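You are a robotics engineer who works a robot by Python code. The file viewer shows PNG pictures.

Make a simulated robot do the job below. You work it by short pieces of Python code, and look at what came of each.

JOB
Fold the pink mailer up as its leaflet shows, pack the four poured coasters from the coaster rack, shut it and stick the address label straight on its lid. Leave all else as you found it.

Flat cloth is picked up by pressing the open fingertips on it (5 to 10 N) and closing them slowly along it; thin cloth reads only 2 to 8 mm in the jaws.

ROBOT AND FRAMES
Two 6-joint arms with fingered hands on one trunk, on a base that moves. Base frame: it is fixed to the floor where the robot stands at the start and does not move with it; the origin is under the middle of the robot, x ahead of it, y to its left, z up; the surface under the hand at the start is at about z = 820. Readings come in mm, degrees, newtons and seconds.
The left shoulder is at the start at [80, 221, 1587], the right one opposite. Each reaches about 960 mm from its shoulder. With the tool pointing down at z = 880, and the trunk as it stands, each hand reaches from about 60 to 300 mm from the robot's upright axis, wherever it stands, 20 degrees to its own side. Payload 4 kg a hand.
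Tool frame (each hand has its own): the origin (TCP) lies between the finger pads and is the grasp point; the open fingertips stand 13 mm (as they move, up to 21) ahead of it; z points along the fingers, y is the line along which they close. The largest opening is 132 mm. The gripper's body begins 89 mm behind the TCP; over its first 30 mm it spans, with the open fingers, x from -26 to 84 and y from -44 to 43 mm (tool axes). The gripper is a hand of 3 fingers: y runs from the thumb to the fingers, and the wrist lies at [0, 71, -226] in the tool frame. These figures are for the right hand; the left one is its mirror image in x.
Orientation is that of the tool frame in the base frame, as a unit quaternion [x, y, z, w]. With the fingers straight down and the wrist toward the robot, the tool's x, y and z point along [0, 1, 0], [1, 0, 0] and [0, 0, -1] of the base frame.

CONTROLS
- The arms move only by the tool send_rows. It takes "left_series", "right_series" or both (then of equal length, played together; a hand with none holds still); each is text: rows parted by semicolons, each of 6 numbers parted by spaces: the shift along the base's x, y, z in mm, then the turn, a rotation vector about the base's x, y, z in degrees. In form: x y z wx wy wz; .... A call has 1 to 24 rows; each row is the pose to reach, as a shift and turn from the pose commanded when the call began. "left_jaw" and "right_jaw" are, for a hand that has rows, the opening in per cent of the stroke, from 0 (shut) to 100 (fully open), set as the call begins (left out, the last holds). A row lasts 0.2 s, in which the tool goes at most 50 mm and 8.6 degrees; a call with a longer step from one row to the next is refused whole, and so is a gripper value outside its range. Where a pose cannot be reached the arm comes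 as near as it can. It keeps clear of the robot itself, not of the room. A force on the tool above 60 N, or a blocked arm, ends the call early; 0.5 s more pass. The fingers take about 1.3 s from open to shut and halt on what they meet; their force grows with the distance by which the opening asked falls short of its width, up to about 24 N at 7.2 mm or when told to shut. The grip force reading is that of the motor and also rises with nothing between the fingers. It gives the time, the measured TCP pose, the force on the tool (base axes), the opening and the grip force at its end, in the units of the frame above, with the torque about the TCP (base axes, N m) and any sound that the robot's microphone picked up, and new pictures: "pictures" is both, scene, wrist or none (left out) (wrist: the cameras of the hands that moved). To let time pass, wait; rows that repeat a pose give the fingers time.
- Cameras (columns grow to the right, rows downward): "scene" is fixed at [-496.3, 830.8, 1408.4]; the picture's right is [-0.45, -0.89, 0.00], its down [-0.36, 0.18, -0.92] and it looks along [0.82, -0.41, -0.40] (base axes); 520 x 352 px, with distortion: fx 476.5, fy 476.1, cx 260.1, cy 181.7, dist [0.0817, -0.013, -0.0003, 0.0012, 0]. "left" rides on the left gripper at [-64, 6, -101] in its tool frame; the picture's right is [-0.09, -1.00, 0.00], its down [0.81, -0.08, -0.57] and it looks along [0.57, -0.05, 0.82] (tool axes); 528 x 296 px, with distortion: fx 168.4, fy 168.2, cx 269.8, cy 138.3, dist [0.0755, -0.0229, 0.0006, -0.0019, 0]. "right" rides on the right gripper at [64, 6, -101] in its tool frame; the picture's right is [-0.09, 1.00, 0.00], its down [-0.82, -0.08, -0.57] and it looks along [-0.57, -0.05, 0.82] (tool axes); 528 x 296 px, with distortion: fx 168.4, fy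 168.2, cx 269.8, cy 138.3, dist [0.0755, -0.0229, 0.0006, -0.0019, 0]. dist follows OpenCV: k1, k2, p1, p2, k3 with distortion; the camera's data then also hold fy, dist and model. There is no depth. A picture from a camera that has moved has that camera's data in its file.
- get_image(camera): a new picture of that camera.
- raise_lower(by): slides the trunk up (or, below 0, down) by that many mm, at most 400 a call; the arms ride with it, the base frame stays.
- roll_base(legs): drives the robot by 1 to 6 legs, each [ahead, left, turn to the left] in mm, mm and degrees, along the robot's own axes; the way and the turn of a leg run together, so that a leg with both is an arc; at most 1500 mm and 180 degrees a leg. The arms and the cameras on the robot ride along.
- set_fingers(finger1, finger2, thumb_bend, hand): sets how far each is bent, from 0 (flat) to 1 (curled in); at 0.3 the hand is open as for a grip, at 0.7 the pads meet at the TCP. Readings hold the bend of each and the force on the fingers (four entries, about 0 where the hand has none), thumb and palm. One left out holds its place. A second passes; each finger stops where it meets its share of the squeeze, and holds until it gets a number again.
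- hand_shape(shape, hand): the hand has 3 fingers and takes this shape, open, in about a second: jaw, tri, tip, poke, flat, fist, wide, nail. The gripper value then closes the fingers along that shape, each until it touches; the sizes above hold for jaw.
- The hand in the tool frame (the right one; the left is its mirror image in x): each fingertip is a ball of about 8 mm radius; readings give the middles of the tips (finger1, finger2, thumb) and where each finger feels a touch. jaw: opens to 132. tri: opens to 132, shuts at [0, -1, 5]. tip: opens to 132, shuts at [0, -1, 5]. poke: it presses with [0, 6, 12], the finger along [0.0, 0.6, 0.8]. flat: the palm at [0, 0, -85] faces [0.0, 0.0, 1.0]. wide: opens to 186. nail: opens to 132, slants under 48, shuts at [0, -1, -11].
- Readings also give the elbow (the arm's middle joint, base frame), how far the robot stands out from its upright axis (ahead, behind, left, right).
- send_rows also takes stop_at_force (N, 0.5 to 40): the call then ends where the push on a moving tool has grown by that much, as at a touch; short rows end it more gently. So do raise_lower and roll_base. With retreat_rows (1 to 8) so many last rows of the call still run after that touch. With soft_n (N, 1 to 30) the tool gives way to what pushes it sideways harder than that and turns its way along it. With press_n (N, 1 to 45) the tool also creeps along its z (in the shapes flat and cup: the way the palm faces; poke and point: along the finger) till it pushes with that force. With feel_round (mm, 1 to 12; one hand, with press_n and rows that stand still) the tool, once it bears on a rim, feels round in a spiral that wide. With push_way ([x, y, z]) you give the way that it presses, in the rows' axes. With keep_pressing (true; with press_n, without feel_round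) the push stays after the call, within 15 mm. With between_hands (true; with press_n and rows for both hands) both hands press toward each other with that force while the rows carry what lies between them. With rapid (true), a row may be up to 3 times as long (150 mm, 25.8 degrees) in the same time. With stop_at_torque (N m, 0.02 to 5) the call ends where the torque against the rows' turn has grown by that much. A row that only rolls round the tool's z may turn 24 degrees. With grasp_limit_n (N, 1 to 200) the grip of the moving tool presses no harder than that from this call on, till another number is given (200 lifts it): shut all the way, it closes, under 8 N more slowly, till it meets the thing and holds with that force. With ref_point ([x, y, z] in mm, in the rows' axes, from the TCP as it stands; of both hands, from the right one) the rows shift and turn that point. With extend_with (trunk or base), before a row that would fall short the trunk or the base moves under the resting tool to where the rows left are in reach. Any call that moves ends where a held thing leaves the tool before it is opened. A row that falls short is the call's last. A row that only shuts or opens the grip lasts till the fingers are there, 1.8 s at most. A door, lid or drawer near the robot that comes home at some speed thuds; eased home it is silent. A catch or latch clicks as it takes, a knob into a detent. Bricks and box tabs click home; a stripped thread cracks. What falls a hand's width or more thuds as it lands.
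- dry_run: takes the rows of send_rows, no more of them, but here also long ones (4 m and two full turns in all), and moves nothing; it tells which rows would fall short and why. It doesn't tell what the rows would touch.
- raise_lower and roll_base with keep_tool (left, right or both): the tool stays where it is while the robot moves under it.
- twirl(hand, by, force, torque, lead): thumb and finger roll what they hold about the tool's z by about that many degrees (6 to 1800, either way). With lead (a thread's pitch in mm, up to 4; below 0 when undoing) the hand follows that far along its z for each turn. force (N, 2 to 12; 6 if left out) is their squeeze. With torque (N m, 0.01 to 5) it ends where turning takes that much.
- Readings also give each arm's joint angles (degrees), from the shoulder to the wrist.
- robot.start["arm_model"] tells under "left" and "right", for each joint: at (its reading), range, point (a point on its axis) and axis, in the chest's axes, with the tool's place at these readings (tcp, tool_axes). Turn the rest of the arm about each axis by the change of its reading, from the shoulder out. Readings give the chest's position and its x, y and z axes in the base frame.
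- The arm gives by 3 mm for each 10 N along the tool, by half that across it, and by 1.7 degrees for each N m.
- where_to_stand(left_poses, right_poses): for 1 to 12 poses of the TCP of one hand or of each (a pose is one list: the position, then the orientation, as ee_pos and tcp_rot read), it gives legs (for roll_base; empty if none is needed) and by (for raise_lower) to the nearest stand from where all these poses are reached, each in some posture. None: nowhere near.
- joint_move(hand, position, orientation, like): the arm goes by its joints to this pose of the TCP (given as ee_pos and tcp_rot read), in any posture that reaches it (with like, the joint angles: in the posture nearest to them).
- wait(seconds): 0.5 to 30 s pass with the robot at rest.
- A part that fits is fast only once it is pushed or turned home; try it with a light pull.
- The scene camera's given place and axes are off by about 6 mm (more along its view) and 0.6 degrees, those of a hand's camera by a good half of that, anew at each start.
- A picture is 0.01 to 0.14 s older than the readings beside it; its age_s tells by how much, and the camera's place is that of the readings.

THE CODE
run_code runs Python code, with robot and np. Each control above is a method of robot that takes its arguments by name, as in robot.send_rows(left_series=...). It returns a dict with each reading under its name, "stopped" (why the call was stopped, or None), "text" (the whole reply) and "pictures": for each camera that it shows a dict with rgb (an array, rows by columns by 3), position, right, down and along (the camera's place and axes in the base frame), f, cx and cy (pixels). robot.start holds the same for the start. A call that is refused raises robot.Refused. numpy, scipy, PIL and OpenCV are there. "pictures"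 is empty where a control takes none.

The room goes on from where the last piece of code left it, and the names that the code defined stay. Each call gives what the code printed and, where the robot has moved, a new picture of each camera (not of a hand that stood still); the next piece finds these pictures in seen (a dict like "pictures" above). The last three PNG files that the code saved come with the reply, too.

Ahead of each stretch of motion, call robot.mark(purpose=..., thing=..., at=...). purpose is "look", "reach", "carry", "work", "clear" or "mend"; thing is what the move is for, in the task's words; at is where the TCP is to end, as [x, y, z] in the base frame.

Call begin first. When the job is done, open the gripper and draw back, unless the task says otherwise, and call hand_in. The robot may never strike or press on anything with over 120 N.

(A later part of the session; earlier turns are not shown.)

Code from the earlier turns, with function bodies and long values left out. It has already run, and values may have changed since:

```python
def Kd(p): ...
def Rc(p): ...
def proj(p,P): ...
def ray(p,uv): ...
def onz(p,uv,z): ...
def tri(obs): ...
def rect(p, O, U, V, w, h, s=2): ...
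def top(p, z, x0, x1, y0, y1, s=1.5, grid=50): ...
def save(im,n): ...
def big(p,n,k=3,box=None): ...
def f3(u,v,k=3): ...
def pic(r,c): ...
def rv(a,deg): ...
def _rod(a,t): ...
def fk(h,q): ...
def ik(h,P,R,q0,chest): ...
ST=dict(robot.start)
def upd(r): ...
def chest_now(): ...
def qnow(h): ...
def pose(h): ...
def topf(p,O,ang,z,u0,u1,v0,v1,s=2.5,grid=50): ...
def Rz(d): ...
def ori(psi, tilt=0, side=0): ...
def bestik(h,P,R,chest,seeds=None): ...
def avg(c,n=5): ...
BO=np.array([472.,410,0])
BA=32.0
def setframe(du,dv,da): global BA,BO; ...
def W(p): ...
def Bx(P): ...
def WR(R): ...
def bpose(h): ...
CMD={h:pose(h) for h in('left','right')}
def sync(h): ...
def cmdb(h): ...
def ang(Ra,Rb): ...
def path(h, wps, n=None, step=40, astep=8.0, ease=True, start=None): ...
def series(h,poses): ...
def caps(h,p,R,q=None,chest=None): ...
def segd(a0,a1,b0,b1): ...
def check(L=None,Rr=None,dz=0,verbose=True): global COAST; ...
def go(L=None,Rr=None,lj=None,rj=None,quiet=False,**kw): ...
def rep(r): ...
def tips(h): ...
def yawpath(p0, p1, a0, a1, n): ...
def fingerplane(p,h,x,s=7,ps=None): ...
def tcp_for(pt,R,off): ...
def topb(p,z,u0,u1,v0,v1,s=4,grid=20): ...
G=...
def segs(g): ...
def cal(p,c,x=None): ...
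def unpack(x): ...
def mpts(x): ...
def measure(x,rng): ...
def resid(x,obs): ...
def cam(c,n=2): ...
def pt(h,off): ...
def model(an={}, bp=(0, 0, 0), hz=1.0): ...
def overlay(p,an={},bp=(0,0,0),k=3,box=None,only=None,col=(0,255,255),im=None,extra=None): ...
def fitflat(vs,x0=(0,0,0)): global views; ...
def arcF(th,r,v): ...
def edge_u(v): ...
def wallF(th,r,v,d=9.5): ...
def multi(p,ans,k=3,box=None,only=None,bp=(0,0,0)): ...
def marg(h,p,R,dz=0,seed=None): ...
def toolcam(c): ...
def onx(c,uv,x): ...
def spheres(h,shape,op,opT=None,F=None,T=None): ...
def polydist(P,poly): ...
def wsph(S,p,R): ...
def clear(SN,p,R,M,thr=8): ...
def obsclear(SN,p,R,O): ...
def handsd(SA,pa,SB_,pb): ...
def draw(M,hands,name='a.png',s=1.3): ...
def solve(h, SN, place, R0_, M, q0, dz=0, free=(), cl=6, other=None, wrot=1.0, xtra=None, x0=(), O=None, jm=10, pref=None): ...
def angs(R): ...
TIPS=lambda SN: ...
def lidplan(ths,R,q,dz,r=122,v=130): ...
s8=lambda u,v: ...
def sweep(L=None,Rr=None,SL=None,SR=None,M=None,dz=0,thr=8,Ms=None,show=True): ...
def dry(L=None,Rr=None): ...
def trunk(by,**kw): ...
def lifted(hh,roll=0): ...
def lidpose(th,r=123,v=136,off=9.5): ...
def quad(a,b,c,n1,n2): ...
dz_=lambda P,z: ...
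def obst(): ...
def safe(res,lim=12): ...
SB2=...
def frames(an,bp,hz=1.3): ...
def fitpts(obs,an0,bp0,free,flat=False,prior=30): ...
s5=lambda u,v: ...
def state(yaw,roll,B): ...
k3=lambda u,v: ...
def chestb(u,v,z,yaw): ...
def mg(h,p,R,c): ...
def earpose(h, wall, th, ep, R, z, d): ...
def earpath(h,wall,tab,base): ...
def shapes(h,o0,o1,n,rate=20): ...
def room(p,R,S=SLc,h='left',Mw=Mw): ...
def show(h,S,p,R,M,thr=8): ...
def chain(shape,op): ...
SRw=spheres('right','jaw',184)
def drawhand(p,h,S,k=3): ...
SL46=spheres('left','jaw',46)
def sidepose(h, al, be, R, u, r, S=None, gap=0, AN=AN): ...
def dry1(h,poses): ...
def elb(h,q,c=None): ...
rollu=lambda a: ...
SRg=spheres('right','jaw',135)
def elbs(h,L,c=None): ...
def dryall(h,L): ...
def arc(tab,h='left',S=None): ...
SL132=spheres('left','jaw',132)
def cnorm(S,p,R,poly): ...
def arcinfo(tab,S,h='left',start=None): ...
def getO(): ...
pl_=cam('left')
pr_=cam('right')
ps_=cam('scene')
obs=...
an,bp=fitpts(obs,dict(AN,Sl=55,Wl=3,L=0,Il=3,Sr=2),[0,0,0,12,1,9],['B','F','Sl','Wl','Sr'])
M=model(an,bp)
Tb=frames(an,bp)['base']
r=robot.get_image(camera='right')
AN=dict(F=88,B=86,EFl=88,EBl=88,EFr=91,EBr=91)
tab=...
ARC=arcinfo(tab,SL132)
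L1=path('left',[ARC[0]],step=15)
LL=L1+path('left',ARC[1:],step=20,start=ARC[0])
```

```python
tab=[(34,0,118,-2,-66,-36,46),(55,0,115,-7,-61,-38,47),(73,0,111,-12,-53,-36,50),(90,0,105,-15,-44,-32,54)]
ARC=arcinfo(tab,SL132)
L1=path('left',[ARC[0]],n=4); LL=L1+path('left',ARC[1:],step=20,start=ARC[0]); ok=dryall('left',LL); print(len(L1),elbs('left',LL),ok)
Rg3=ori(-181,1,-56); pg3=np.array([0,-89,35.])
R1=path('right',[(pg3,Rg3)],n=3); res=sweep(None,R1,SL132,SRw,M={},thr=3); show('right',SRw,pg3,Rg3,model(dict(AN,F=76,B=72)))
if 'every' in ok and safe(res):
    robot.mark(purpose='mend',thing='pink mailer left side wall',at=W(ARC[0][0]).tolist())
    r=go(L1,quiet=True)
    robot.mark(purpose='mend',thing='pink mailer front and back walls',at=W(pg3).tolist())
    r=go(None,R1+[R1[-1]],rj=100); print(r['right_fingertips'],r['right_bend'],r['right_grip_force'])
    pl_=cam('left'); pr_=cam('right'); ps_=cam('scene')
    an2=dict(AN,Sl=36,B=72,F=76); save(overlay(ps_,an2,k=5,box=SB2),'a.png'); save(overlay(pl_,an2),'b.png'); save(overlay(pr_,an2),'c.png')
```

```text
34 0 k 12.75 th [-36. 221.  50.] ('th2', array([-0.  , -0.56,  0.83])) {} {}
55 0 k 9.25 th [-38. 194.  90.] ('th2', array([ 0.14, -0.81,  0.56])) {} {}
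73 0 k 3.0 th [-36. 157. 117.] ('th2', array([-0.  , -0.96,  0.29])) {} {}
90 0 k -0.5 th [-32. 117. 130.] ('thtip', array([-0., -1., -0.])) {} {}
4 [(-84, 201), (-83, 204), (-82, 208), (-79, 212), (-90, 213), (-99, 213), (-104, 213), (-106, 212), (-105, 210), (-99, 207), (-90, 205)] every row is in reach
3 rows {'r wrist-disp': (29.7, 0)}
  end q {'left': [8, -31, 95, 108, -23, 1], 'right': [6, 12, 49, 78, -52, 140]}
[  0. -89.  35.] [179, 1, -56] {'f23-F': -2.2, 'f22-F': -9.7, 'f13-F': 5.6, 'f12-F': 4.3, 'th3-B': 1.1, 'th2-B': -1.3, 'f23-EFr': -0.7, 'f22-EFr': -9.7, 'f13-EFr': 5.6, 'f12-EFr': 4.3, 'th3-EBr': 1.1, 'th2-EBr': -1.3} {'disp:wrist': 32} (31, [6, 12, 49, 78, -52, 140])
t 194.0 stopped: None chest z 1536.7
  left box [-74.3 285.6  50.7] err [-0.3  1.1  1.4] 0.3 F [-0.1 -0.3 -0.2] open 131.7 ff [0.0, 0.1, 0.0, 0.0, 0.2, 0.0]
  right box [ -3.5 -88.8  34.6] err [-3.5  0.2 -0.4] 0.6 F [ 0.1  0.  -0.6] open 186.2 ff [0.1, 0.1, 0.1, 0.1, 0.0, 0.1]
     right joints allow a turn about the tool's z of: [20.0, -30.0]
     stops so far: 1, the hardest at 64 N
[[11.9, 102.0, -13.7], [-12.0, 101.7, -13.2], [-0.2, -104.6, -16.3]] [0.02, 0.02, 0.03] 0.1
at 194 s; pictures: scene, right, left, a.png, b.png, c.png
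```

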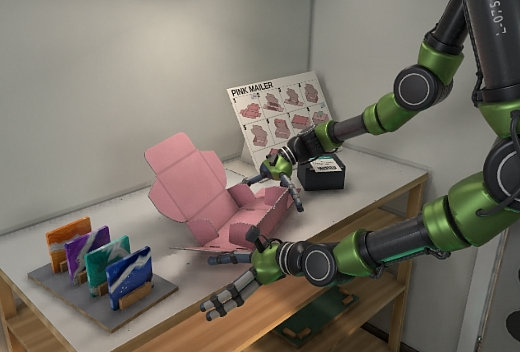

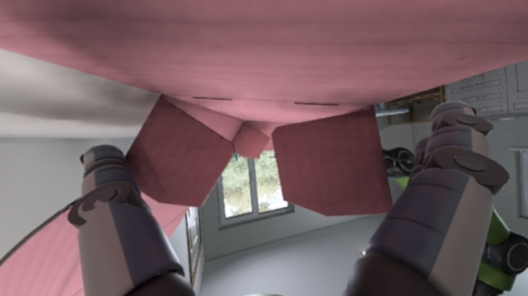

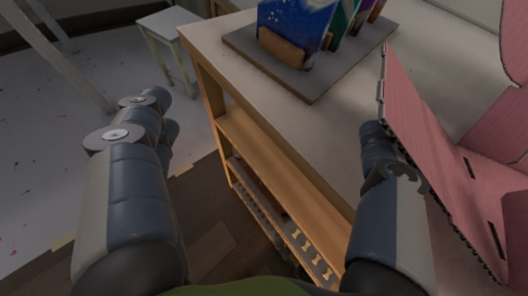

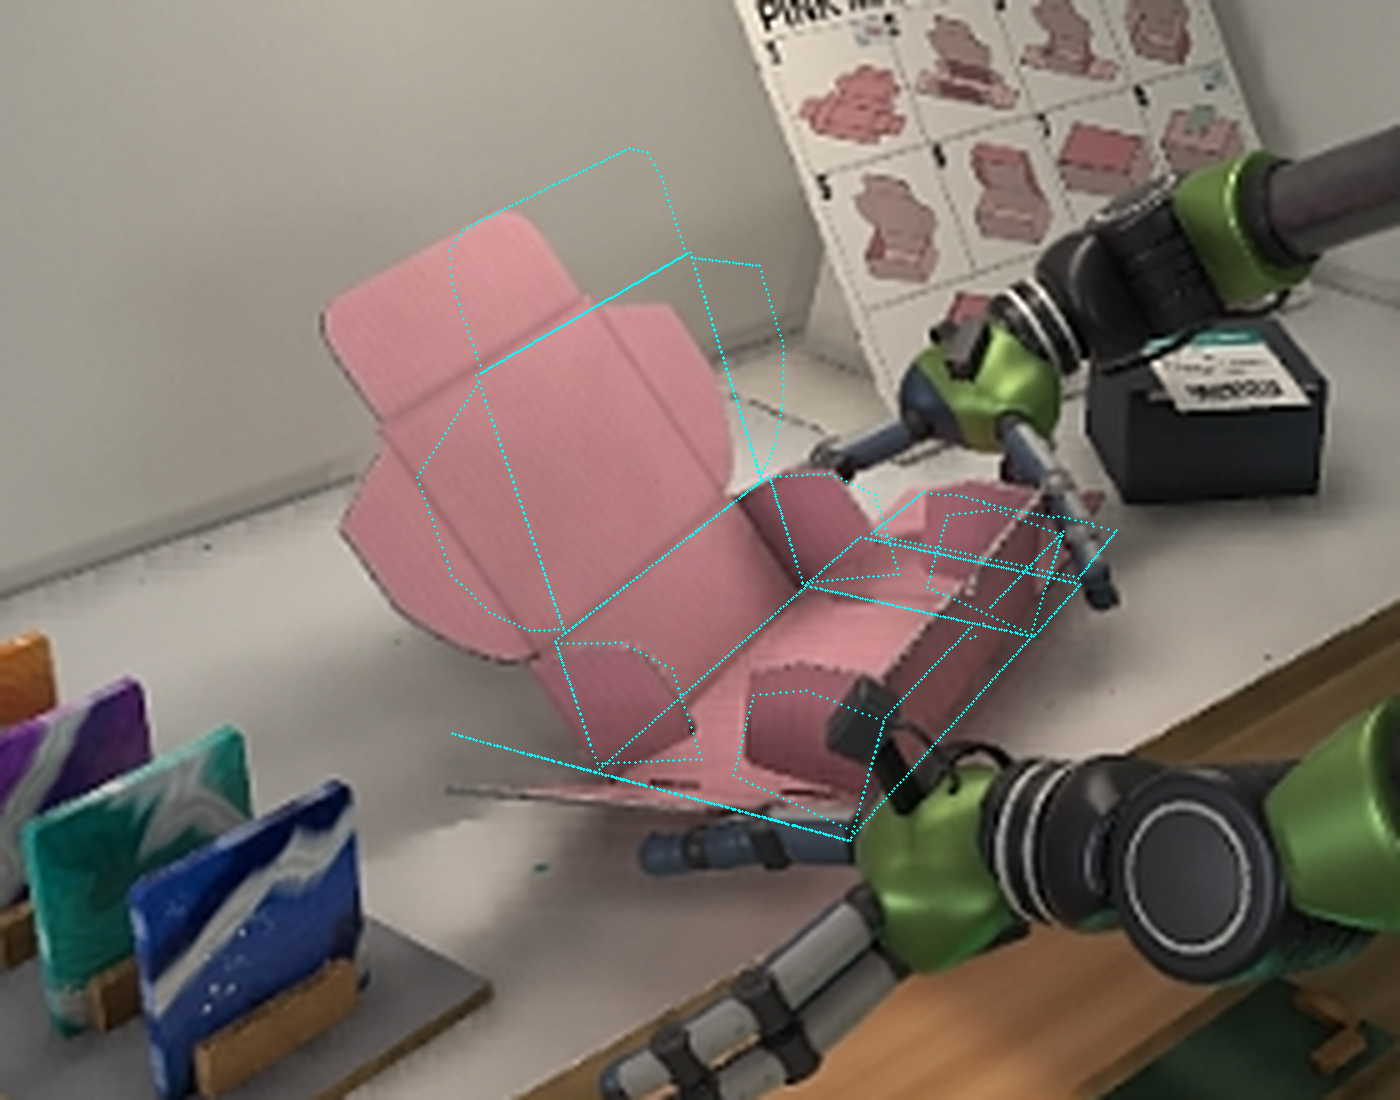

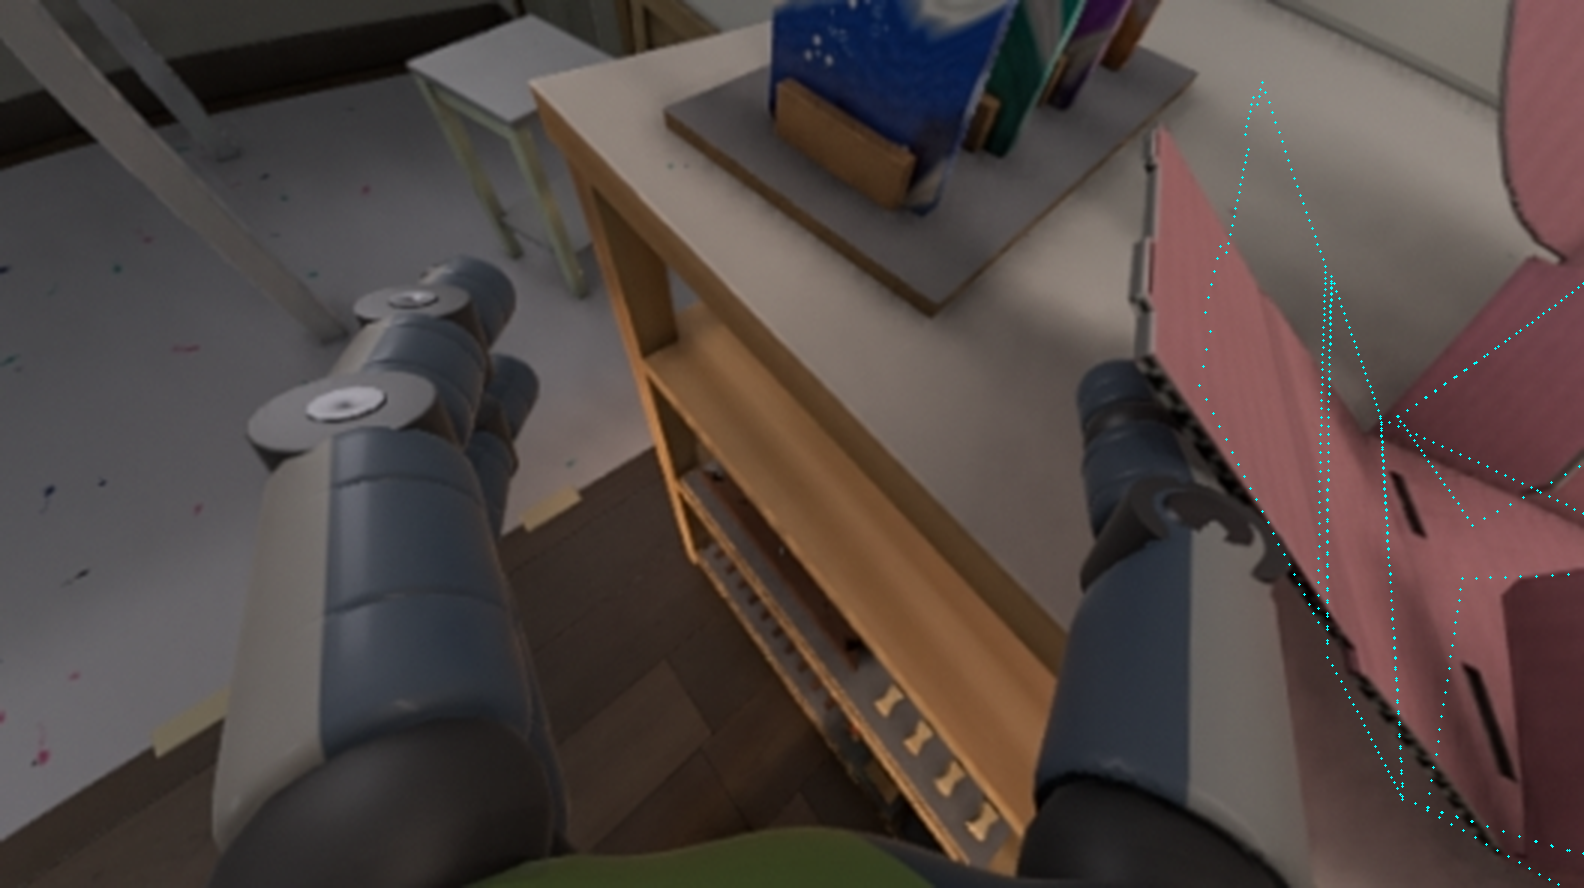

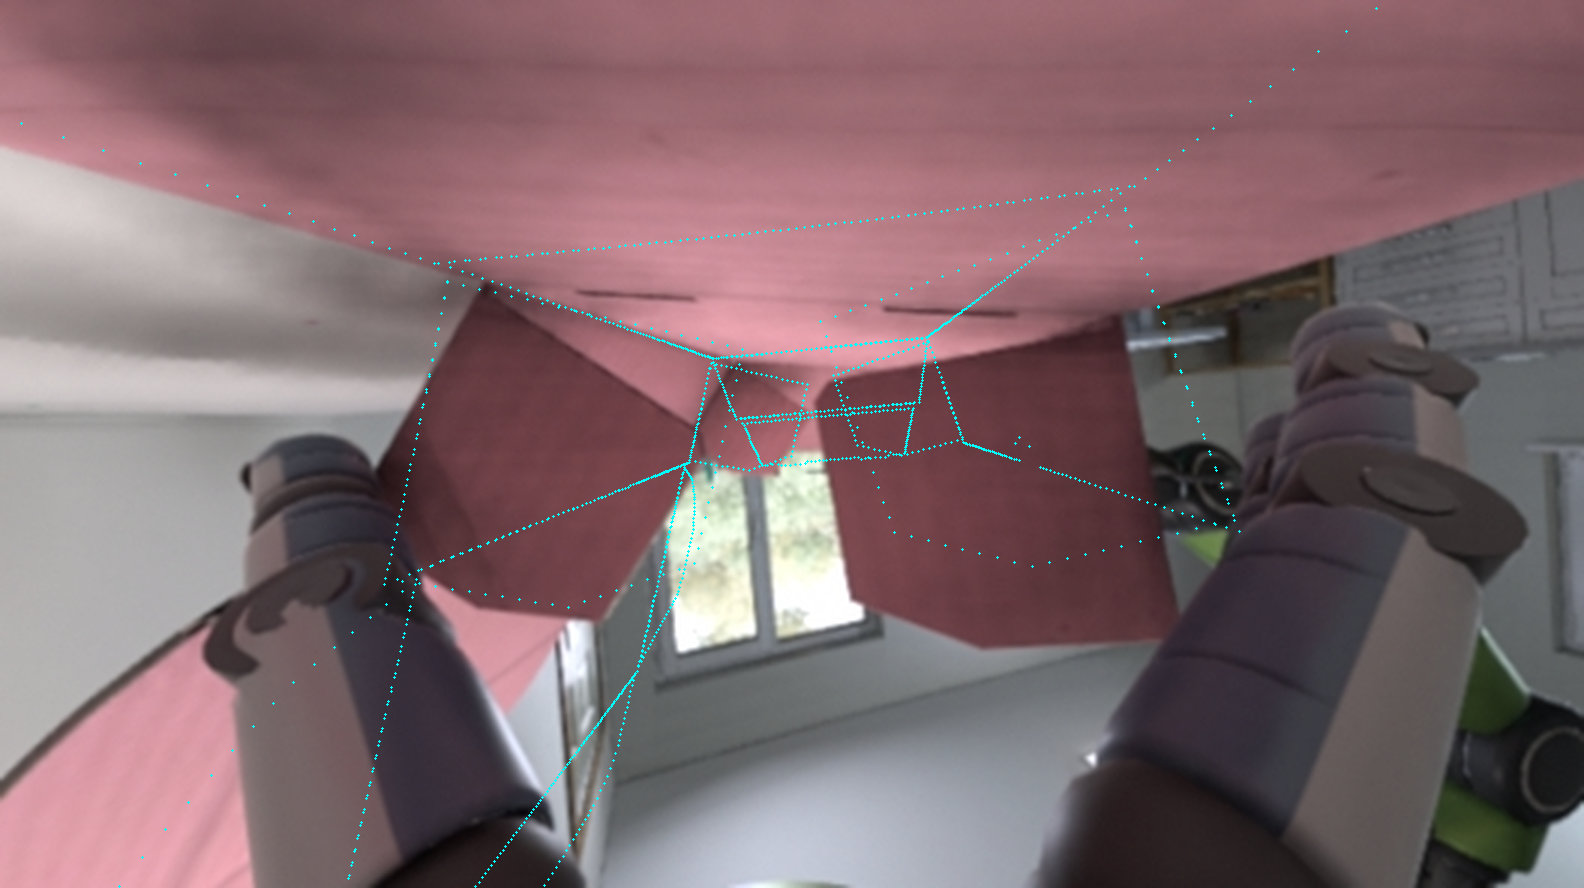

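```python
pl_=cam('left');pr_=cam('right');ps_=cam('scene',4)
big(pl_,'l.png');big(pr_,'r.png');print(SB2);big(ps_,'s.png',5,SB2)
for h in CMD: sync(h); print(h,np.round(bpose(h)[0],1),angs(bpose(h)[1]),np.round(tips(h),1))
```

```text
(80, 90, 360, 310)
left [-74.3 285.6  50.7] [118, -2, -66] [[-100.1  356.3   56.7]
 [-108.4  350.1   35.3]
 [ -34.8  220.1   51.7]]
right [ -3.5 -88.8  34.6] [179, 1, -56] [[-105.7 -105.9   34.5]
 [-104.9  -92.2   54.1]
 [ 101.1 -103.2   41.6]]
at 194 s; pictures: l.png, r.png, s.png
```

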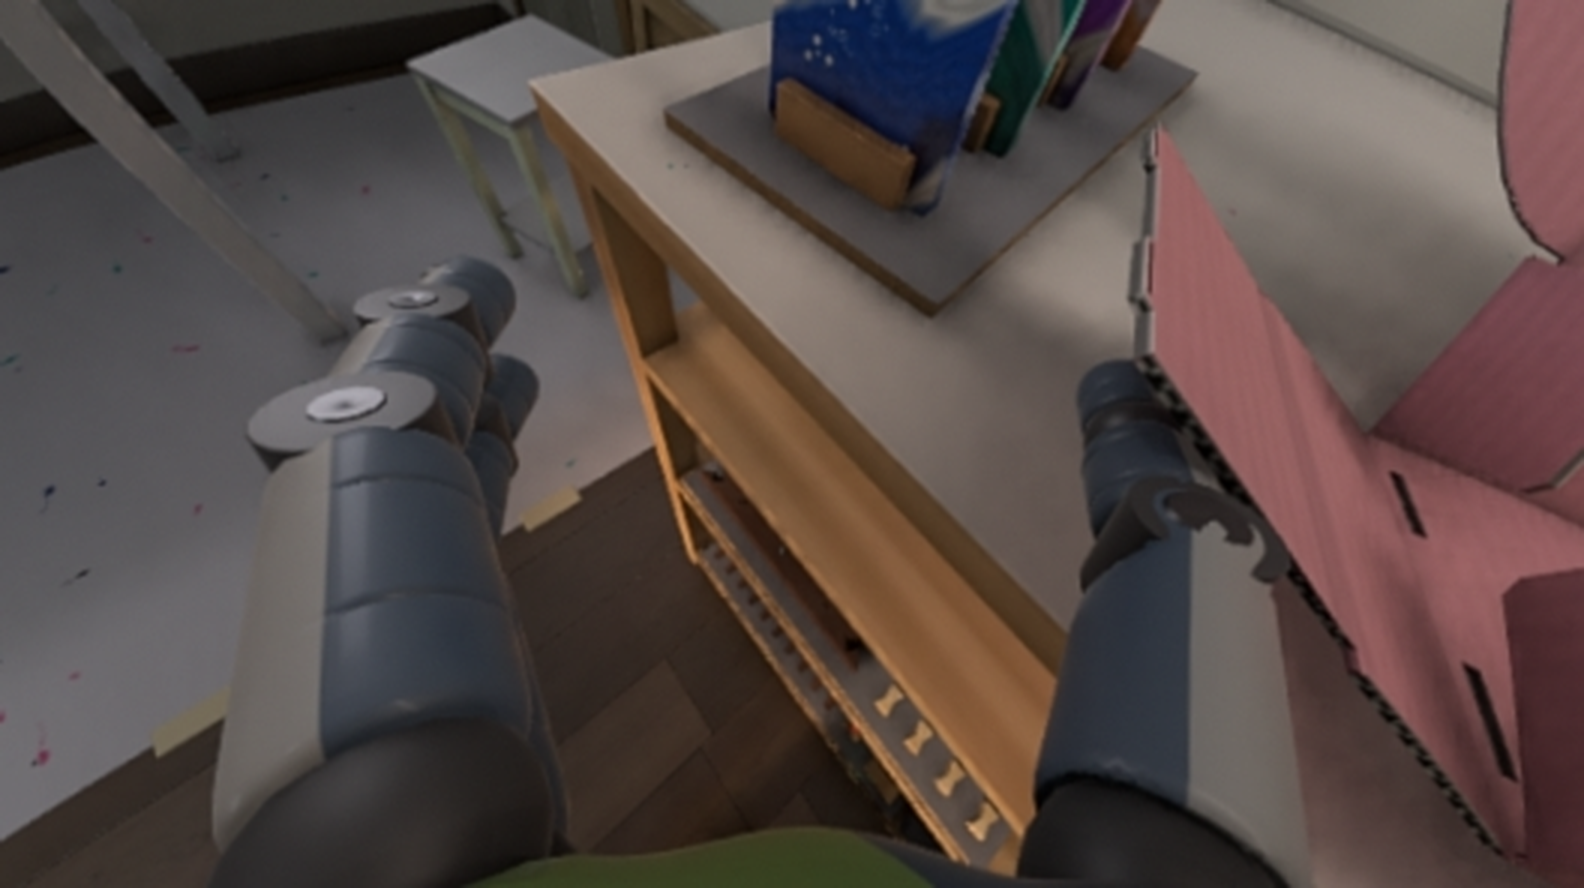

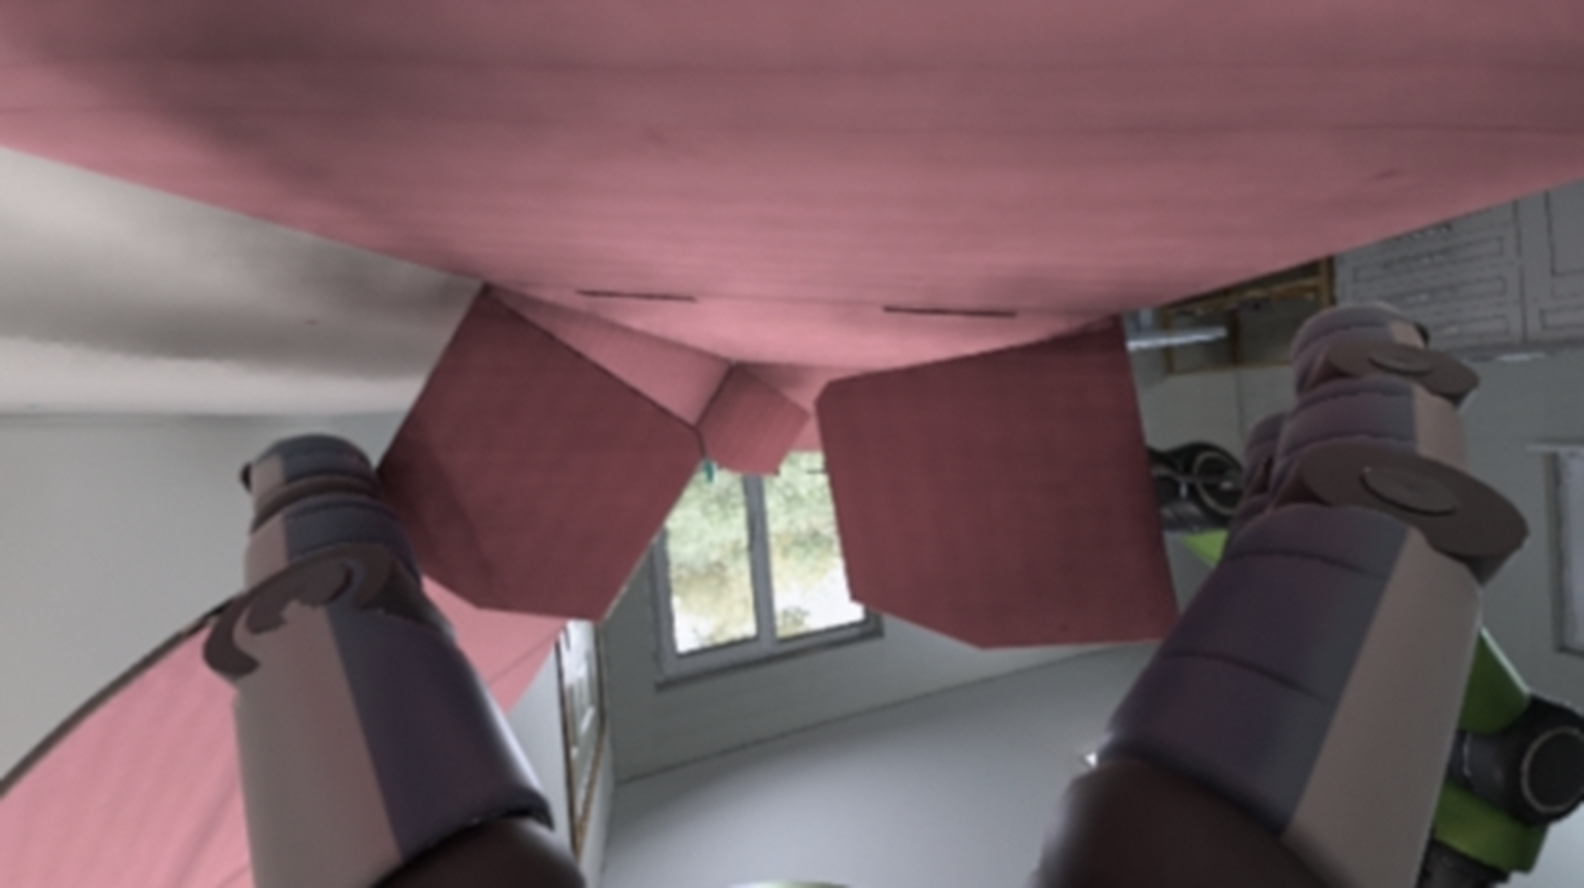

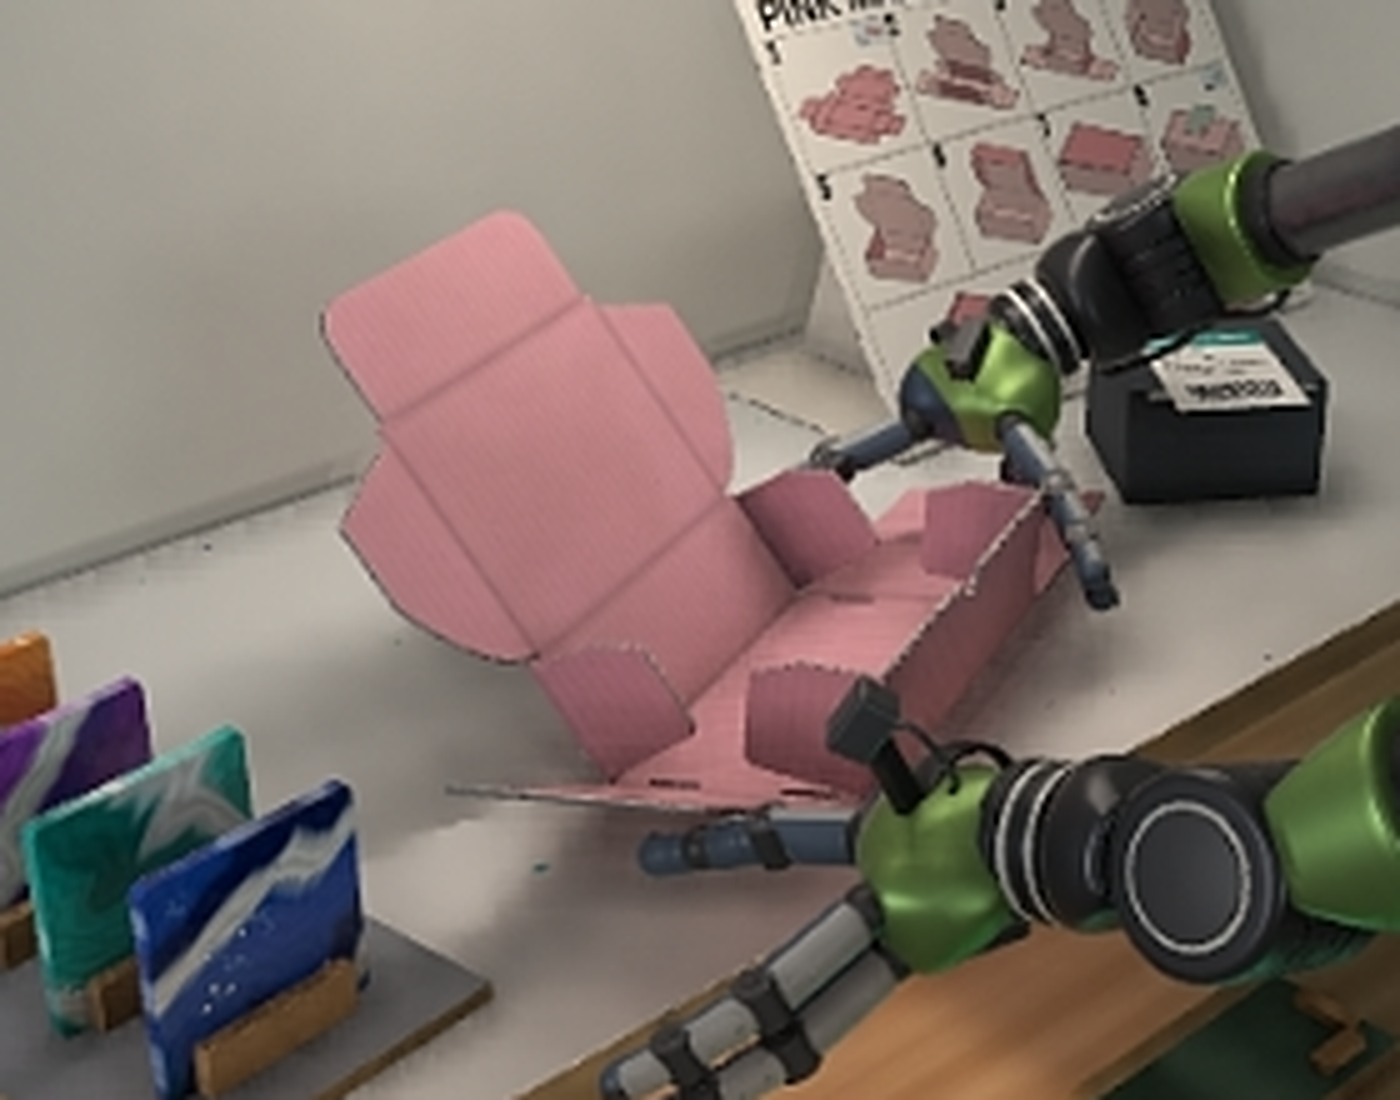

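```python
b=G['b'];k_=b+G['Hb']
obs=[(pr_,k3(485,288),'base',b,-106),(pr_,k3(580,292),'base',46,-102),(pr_,k3(693,299),'base',23,-102),(pr_,k3(885,310),'base',-23,-102),(pr_,k3(1015,314),'base',-46,-102),(pr_,k3(735,365),'base',b,106),
(pr_,k3(703,435),'EBr',b+3,-G['eo']),(pr_,k3(600,620),'EBr',b+49,-G['eo']),(pr_,k3(483,607),'EBr',130.3,-143),
(pr_,k3(817,395),'EFr',-b-3,-G['eo']),(pr_,k3(852,598),'EFr',-b-49,-G['eo']),(pr_,k3(980,647),'EFr',-130.3,-143),(pr_,k3(1175,637),'EFr',-132.5,-G['e']),
(ps_,s5(385,428),'L',G['lid'],G['w']),(ps_,s5(588,298),'L',G['lid'],-G['w']),(ps_,s5(535,657),'L',k_,G['w']),(ps_,s5(727,495),'L',k_,-G['w']),(ps_,s5(615,780),'base',b,106),(ps_,s5(803,590),'base',b,-106),(ps_,s5(447,790),'Il',61,G['so']),
(pl_,k3(1160,128),'Il',61,G['so']),(pl_,k3(1152,358),'Il',-61,G['so']),(pl_,k3(1397,475),'base',46,102),(pl_,k3(1422,535),'base',23,102),(pl_,k3(1468,665),'base',-23,102),(pl_,k3(1513,777),'base',-46,102),(pl_,k3(1372,435),'base',b,106)]
an1,bp1=fitpts(obs,dict(AN,F=70,B=55,Sl=25),(0,0,0,10,0,10),['F','B','Sl','EBr','EFr','L'])
M=model(an1,bp1)
print({k:np.round(M[k][:,2].min(),1) for k in M})
print(clear(SL132,*bpose('left'),M)); print(clear(SRw,*bpose('right'),M))
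save(overlay(ps_,an1,bp1,k=5,box=SB2),'s.png')
```

```text
bp [-6.2  5.3  3.4 12.2  0.3  9.4] {'F': 75.0, 'B': 63.3, 'EFl': 88, 'EBl': 88, 'EFr': 93.8, 'EBr': 86.2, 'Sl': 28.5, 'L': -0.7} err [2.1 1.7 3.2 1.6 4.6 1.5 1.8 0.1 2.9 1.4 1.2 1.8 4.7 0.9 0.7 1.4 0.9 0.8
 1.2 0.7 3.1 0.3 1.  1.5 3.9 3.1 1.7]
{'base': np.float64(1.7), 'F': np.float64(23.5), 'B': np.float64(1.8), 'L': np.float64(56.0), 'T': np.float64(159.7), 'EFl': np.float64(27.7), 'EBl': np.float64(5.3), 'Wl': np.float64(58.7), 'Sl': np.float64(2.8), 'Pl': np.float64(35.8), 'Il': np.float64(39.0), 'EFr': np.float64(26.5), 'EBr': np.float64(4.2), 'Wr': np.float64(57.6), 'Sr': np.float64(1.2), 'Pr': np.float64(1.8), 'Ir': np.float64(1.8)}
{('th1', 'Il'): 5.2, ('th2', 'Il'): 2.5}
{('f22', 'F'): 3.6, ('thtip', 'B'): -3.0, ('th3', 'B'): 0.5, ('f22', 'EFr'): 3.6, ('thtip', 'EBr'): -3.0, ('th3', 'EBr'): -0.1, ('th2', 'EBr'): 5.7, ('cam', 'Ir'): 3.6}
at 194 s; pictures: s.png
```

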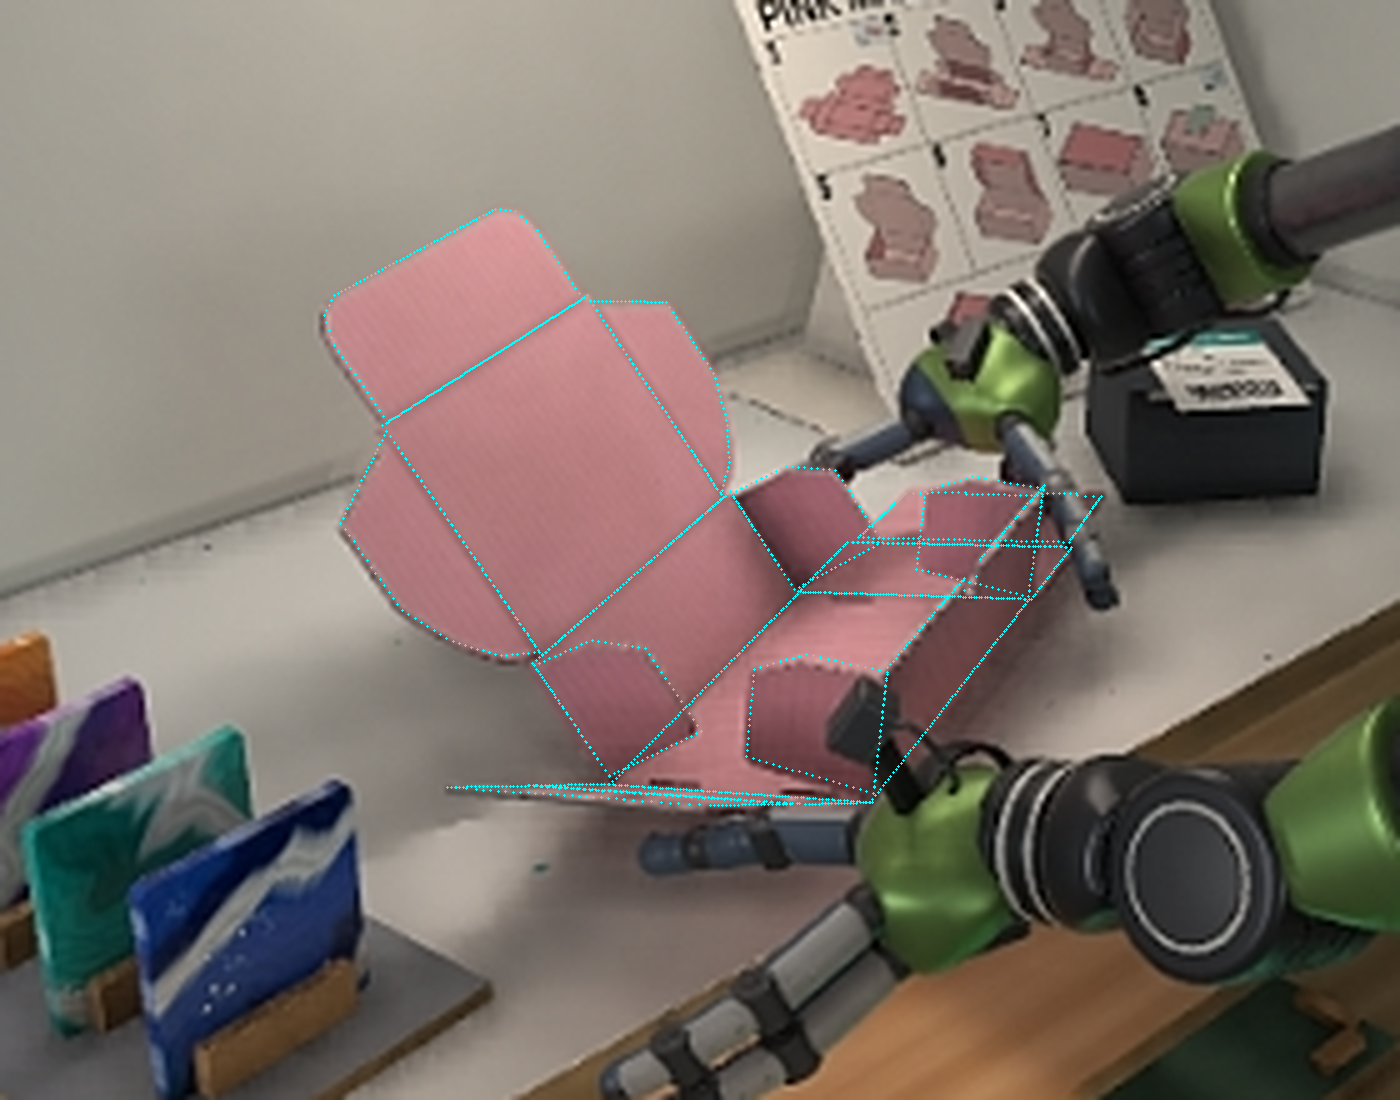

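```python
setframe(bp1[0],bp1[1],bp1[2]); O=getO()
print(BO,BA)
an2=dict(an1); Mf=model(an2,(-1,0,0))
for h in CMD: print(h,np.round(bpose(h)[0],1),angs(bpose(h)[1]))
p,R=cmdb('left')
for d in[(0,0,-15),(0,4,-20),(0,8,-20),(0,10,-18)]:
    print(d,clear(SL132,p+d,R,Mf))
print(clear(SRw,*bpose('right'),Mf))
L=path('left',[(p+[0,6,-20],R)],step=10)
print(dryall('left',L)); print(edge_u(200),edge_u(300))
```

```text
[430.26872793 394.4478582    0.        ] 40.90777224851814
left [-51.3 283.9  50.7] [114, -2, -66]
right [ -2.9 -94.   34.6] [176, 1, -56]
(0, 0, -15) {('th1', 'Il'): -7.5, ('th3', 'Il'): 6.4, ('th2', 'Il'): -6.8}
(0, 4, -20) {('th1', 'Il'): -3.5, ('th2', 'Il'): -0.5, ('f2tip', 'table'): 7.2}
(0, 8, -20) {('th1', 'Il'): -1.8, ('th2', 'Il'): 1.4, ('f2tip', 'table'): 7.2}
(0, 10, -18) {('th1', 'Il'): -2.4, ('th2', 'Il'): 0.6}
{('f23', 'F'): -1.2, ('f22', 'F'): -8.1, ('f13', 'F'): 7.7, ('f12', 'F'): 6.1, ('thtip', 'B'): 2.5, ('th3', 'B'): 1.4, ('th2', 'B'): 7.5, ('f23', 'EFr'): -0.1, ('f22', 'EFr'): -8.1, ('f13', 'EFr'): 7.7, ('f12', 'EFr'): 6.1, ('thtip', 'EBr'): 2.5, ('th3', 'EBr'): 1.4, ('th2', 'EBr'): 6.4}
every row is in reach
-56.9015129175494 -15.566476822967447
at 194 s; pictures: scene
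```

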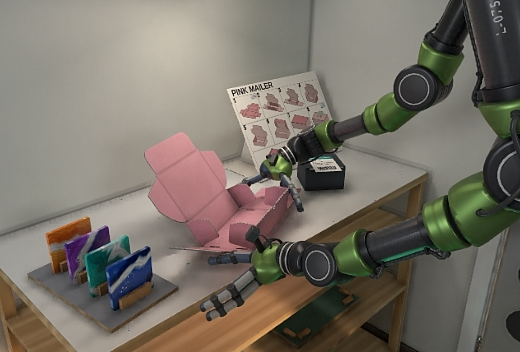

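```python
ch=chest_now()
TAB1=[(34,0,118,-2,-66,-36,46),(55,0,115,-7,-61,-38,47),(73,0,111,-12,-53,-36,50),(90,0,105,-15,-44,-32,54)]
TAB2=[(90,25,98,-20,-42,-32,50),(90,55,90,-22,-37,-27,45),(90,85,90,-22,-31,-17,44),(90,110,90,-22,-28,-12,44),(90,135,90,-18,-26,-10,44),(90,155,90,-10,-25,-10,44),(90,170,90,-4,-25,-10,44)]
A1=arcinfo(TAB1,SL132); A2=arcinfo(TAB2,SL46)
def trial(du,dv,da,dz=0):
    global BO,BA
    b0,a0=BO.copy(),BA; setframe(du,dv,da)
    try:
        c=(ch[0]+[0,0,dz],ch[1]); q=qnow('left'); out=[]
        for p,R in A1+A2+[(np.array([0,105,75.]),ori(90,0,-20))]:
            q,e,m=ik('left',W(p),WR(R),q,c); E=fk('left',q)[2][2]; out.append((int(m) if e<0.5 else -int(e),int(E[0]),int(abs(E[1]))))
        q,e,m=ik('right',W([-2,-97,39]),WR(ori(-182,1,-56)),qnow('right'),c); E=fk('right',q)[2][2]
        O_=getO(); oc={o:round(d.min()) for o,d in obsclear(SRg,np.array([-2,-97,39.]),ori(-182,1,-56),O_).items() if d.min()<60}
        print(du,dv,round(BA),dz,out,'R',int(m),round(e,1),np.round(E),oc,'edge',np.round([edge_u(v) for v in(-250,0,108,250)]))
    finally: BO,BA=b0,a0
for du,dv,da in[(0,0,0),(0,0,-7),(10,0,-13),(20,20,-13),(30,30,-16)]: trial(du,dv,da)
```

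```text
34 0 k 12.75 th [-36. 221.  50.] ('th2', array([-0.  , -0.56,  0.83])) {} {}
55 0 k 9.25 th [-38. 194.  90.] ('th2', array([ 0.14, -0.81,  0.56])) {} {}
73 0 k 3.0 th [-36. 157. 117.] ('th2', array([-0.  , -0.96,  0.29])) {} {}
90 0 k -0.5 th [-32. 117. 130.] ('thtip', array([-0., -1., -0.])) {} {}
90 25 k -0.5 th [-32.  94. 125.] ('thtip', array([-0.  , -0.91, -0.42])) {} {}
90 55 k -0.75 th [-27.  73. 109.] ('thtip', array([-0.  , -0.57, -0.82])) {} {}
90 85 k -0.75 th [-17.  61.  87.] ('thtip', array([-0.  , -0.09, -1.  ])) {'f2tip-EFl': -0.4, 'f1tip-Sl': 2.5, 'f23-Sl': 2.2, 'f2tip-Sl': -2.1, 'f1tip-Pl': 2.5} {}
90 110 k -0.75 th [-12.  58.  67.] ('thtip', array([-0.  ,  0.34, -0.94])) {'f1tip-EFl': 1.4, 'f23-EFl': 1.8, 'f2tip-EFl': -2.7, 'f1tip-EBl': 2.1, 'f1tip-Sl': -0.0, 'f23-Sl': 0.2, 'f2tip-Sl': -4.3} {}
90 135 k -0.75 th [-10.  65.  47.] ('thtip', array([-0.  ,  0.71, -0.71])) {} {}
90 155 k -0.5 th [-10.  75.  35.] ('thtip', array([-0.  ,  0.91, -0.42])) {} {}
90 170 k -0.5 th [-10.  85.  28.] ('thtip', array([-0.  ,  0.98, -0.17])) {} {}
0 0 41 0 [(-31, -90, 243), (-18, -112, 247), (28, -120, 237), (31, -106, 218), (36, -76, 237), (41, -43, 219), (46, -12, 220), (49, 7, 219), (51, 17, 219), (51, 20, 222), (51, 21, 224), (48, 42, 224)] R 31 0.0 [ 198. -235. -356.] {'disp': 36} edge [-243. -140.  -95.  -36.]
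0 0 34 0 [(37, -66, 179), (33, -89, 177), (32, -95, 181), (35, -78, 186), (39, -58, 213), (45, -18, 209), (50, 11, 214), (52, 31, 216), (53, 42, 217), (55, 42, 219), (55, 41, 220), (48, 59, 221)] R 26 0.0 [ 155. -230. -368.] {'disp': 36} edge [-203. -134. -104.  -65.]
10 0 28 0 [(42, -28, 172), (38, -50, 165), (38, -56, 170), (41, -40, 182), (44, -26, 204), (46, 15, 209), (45, 45, 215), (44, 65, 218), (45, 75, 219), (48, 74, 219), (50, 71, 219), (43, 86, 219)] R 23 0.0 [ 131. -227. -372.] {'disp': 39} edge [-182. -140. -122.  -98.]
20 20 28 0 [(44, -12, 167), (40, -33, 158), (40, -40, 162), (43, -26, 177), (45, -15, 197), (42, 25, 207), (41, 53, 215), (41, 73, 219), (42, 83, 221), (45, 81, 220), (47, 77, 220), (41, 91, 220)] R 22 0.0 [ 136. -223. -372.] {'disp': 43} edge [-183. -142. -124. -100.]
30 30 25 0 [(48, 13, 177), (45, -6, 166), (44, -13, 168), (47, 0, 183), (46, 8, 198), (36, 49, 211), (36, 76, 220), (36, 96, 224), (38, 106, 226), (41, 102, 224), (43, 98, 223), (37, 109, 221)] R 20 0.0 [ 128. -221. -373.] {'disp': 51} edge [-174. -146. -134. -118.]
at 194 s; pictures: none, as the robot has not moved
```

```python
p,R=cmdb('left'); pr,Rr=cmdb('right')
L=path('left',[(p+[0,8,-22],R)],n=4); RR=path('right',[(pr+[-5,0,0],Rr)],n=4)
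robot.mark(purpose='mend',thing='pink mailer',at=W(L[-1][0]).tolist())
r=go(L,RR)
pl_=cam('left');pr_=cam('right');ps_=cam('scene',4)
big(pl_,'l.png');big(pr_,'r.png');save(overlay(ps_,an1,(0,0,0),k=5,box=SB2),'s.png')
```

```text
t 195.5 stopped: None chest z 1536.7
  left box [-52.5 292.1  28. ] err [-1.2  0.2 -0.7] 0.1 F [-0.8 -0.5  0.7] open 131.7 ff [0.0, 0.0, 0.1, 0.1, 0.1, 0.0]
  right box [ -5.5 -93.4  36.3] err [2.4 0.7 1.7] 0.1 F [ 1.1  0.5 -0.3] open 186.2 ff [0.0, 0.0, 0.0, 0.1, 0.0, 0.0]
     left joints allow a turn about the tool's z of: [20.0, -10.0]
     right joints allow a turn about the tool's z of: [20.0, -40.0]
     stops so far: 1, the hardest at 64 N
at 196 s; pictures: scene, left, l.png, r.png, s.png
```

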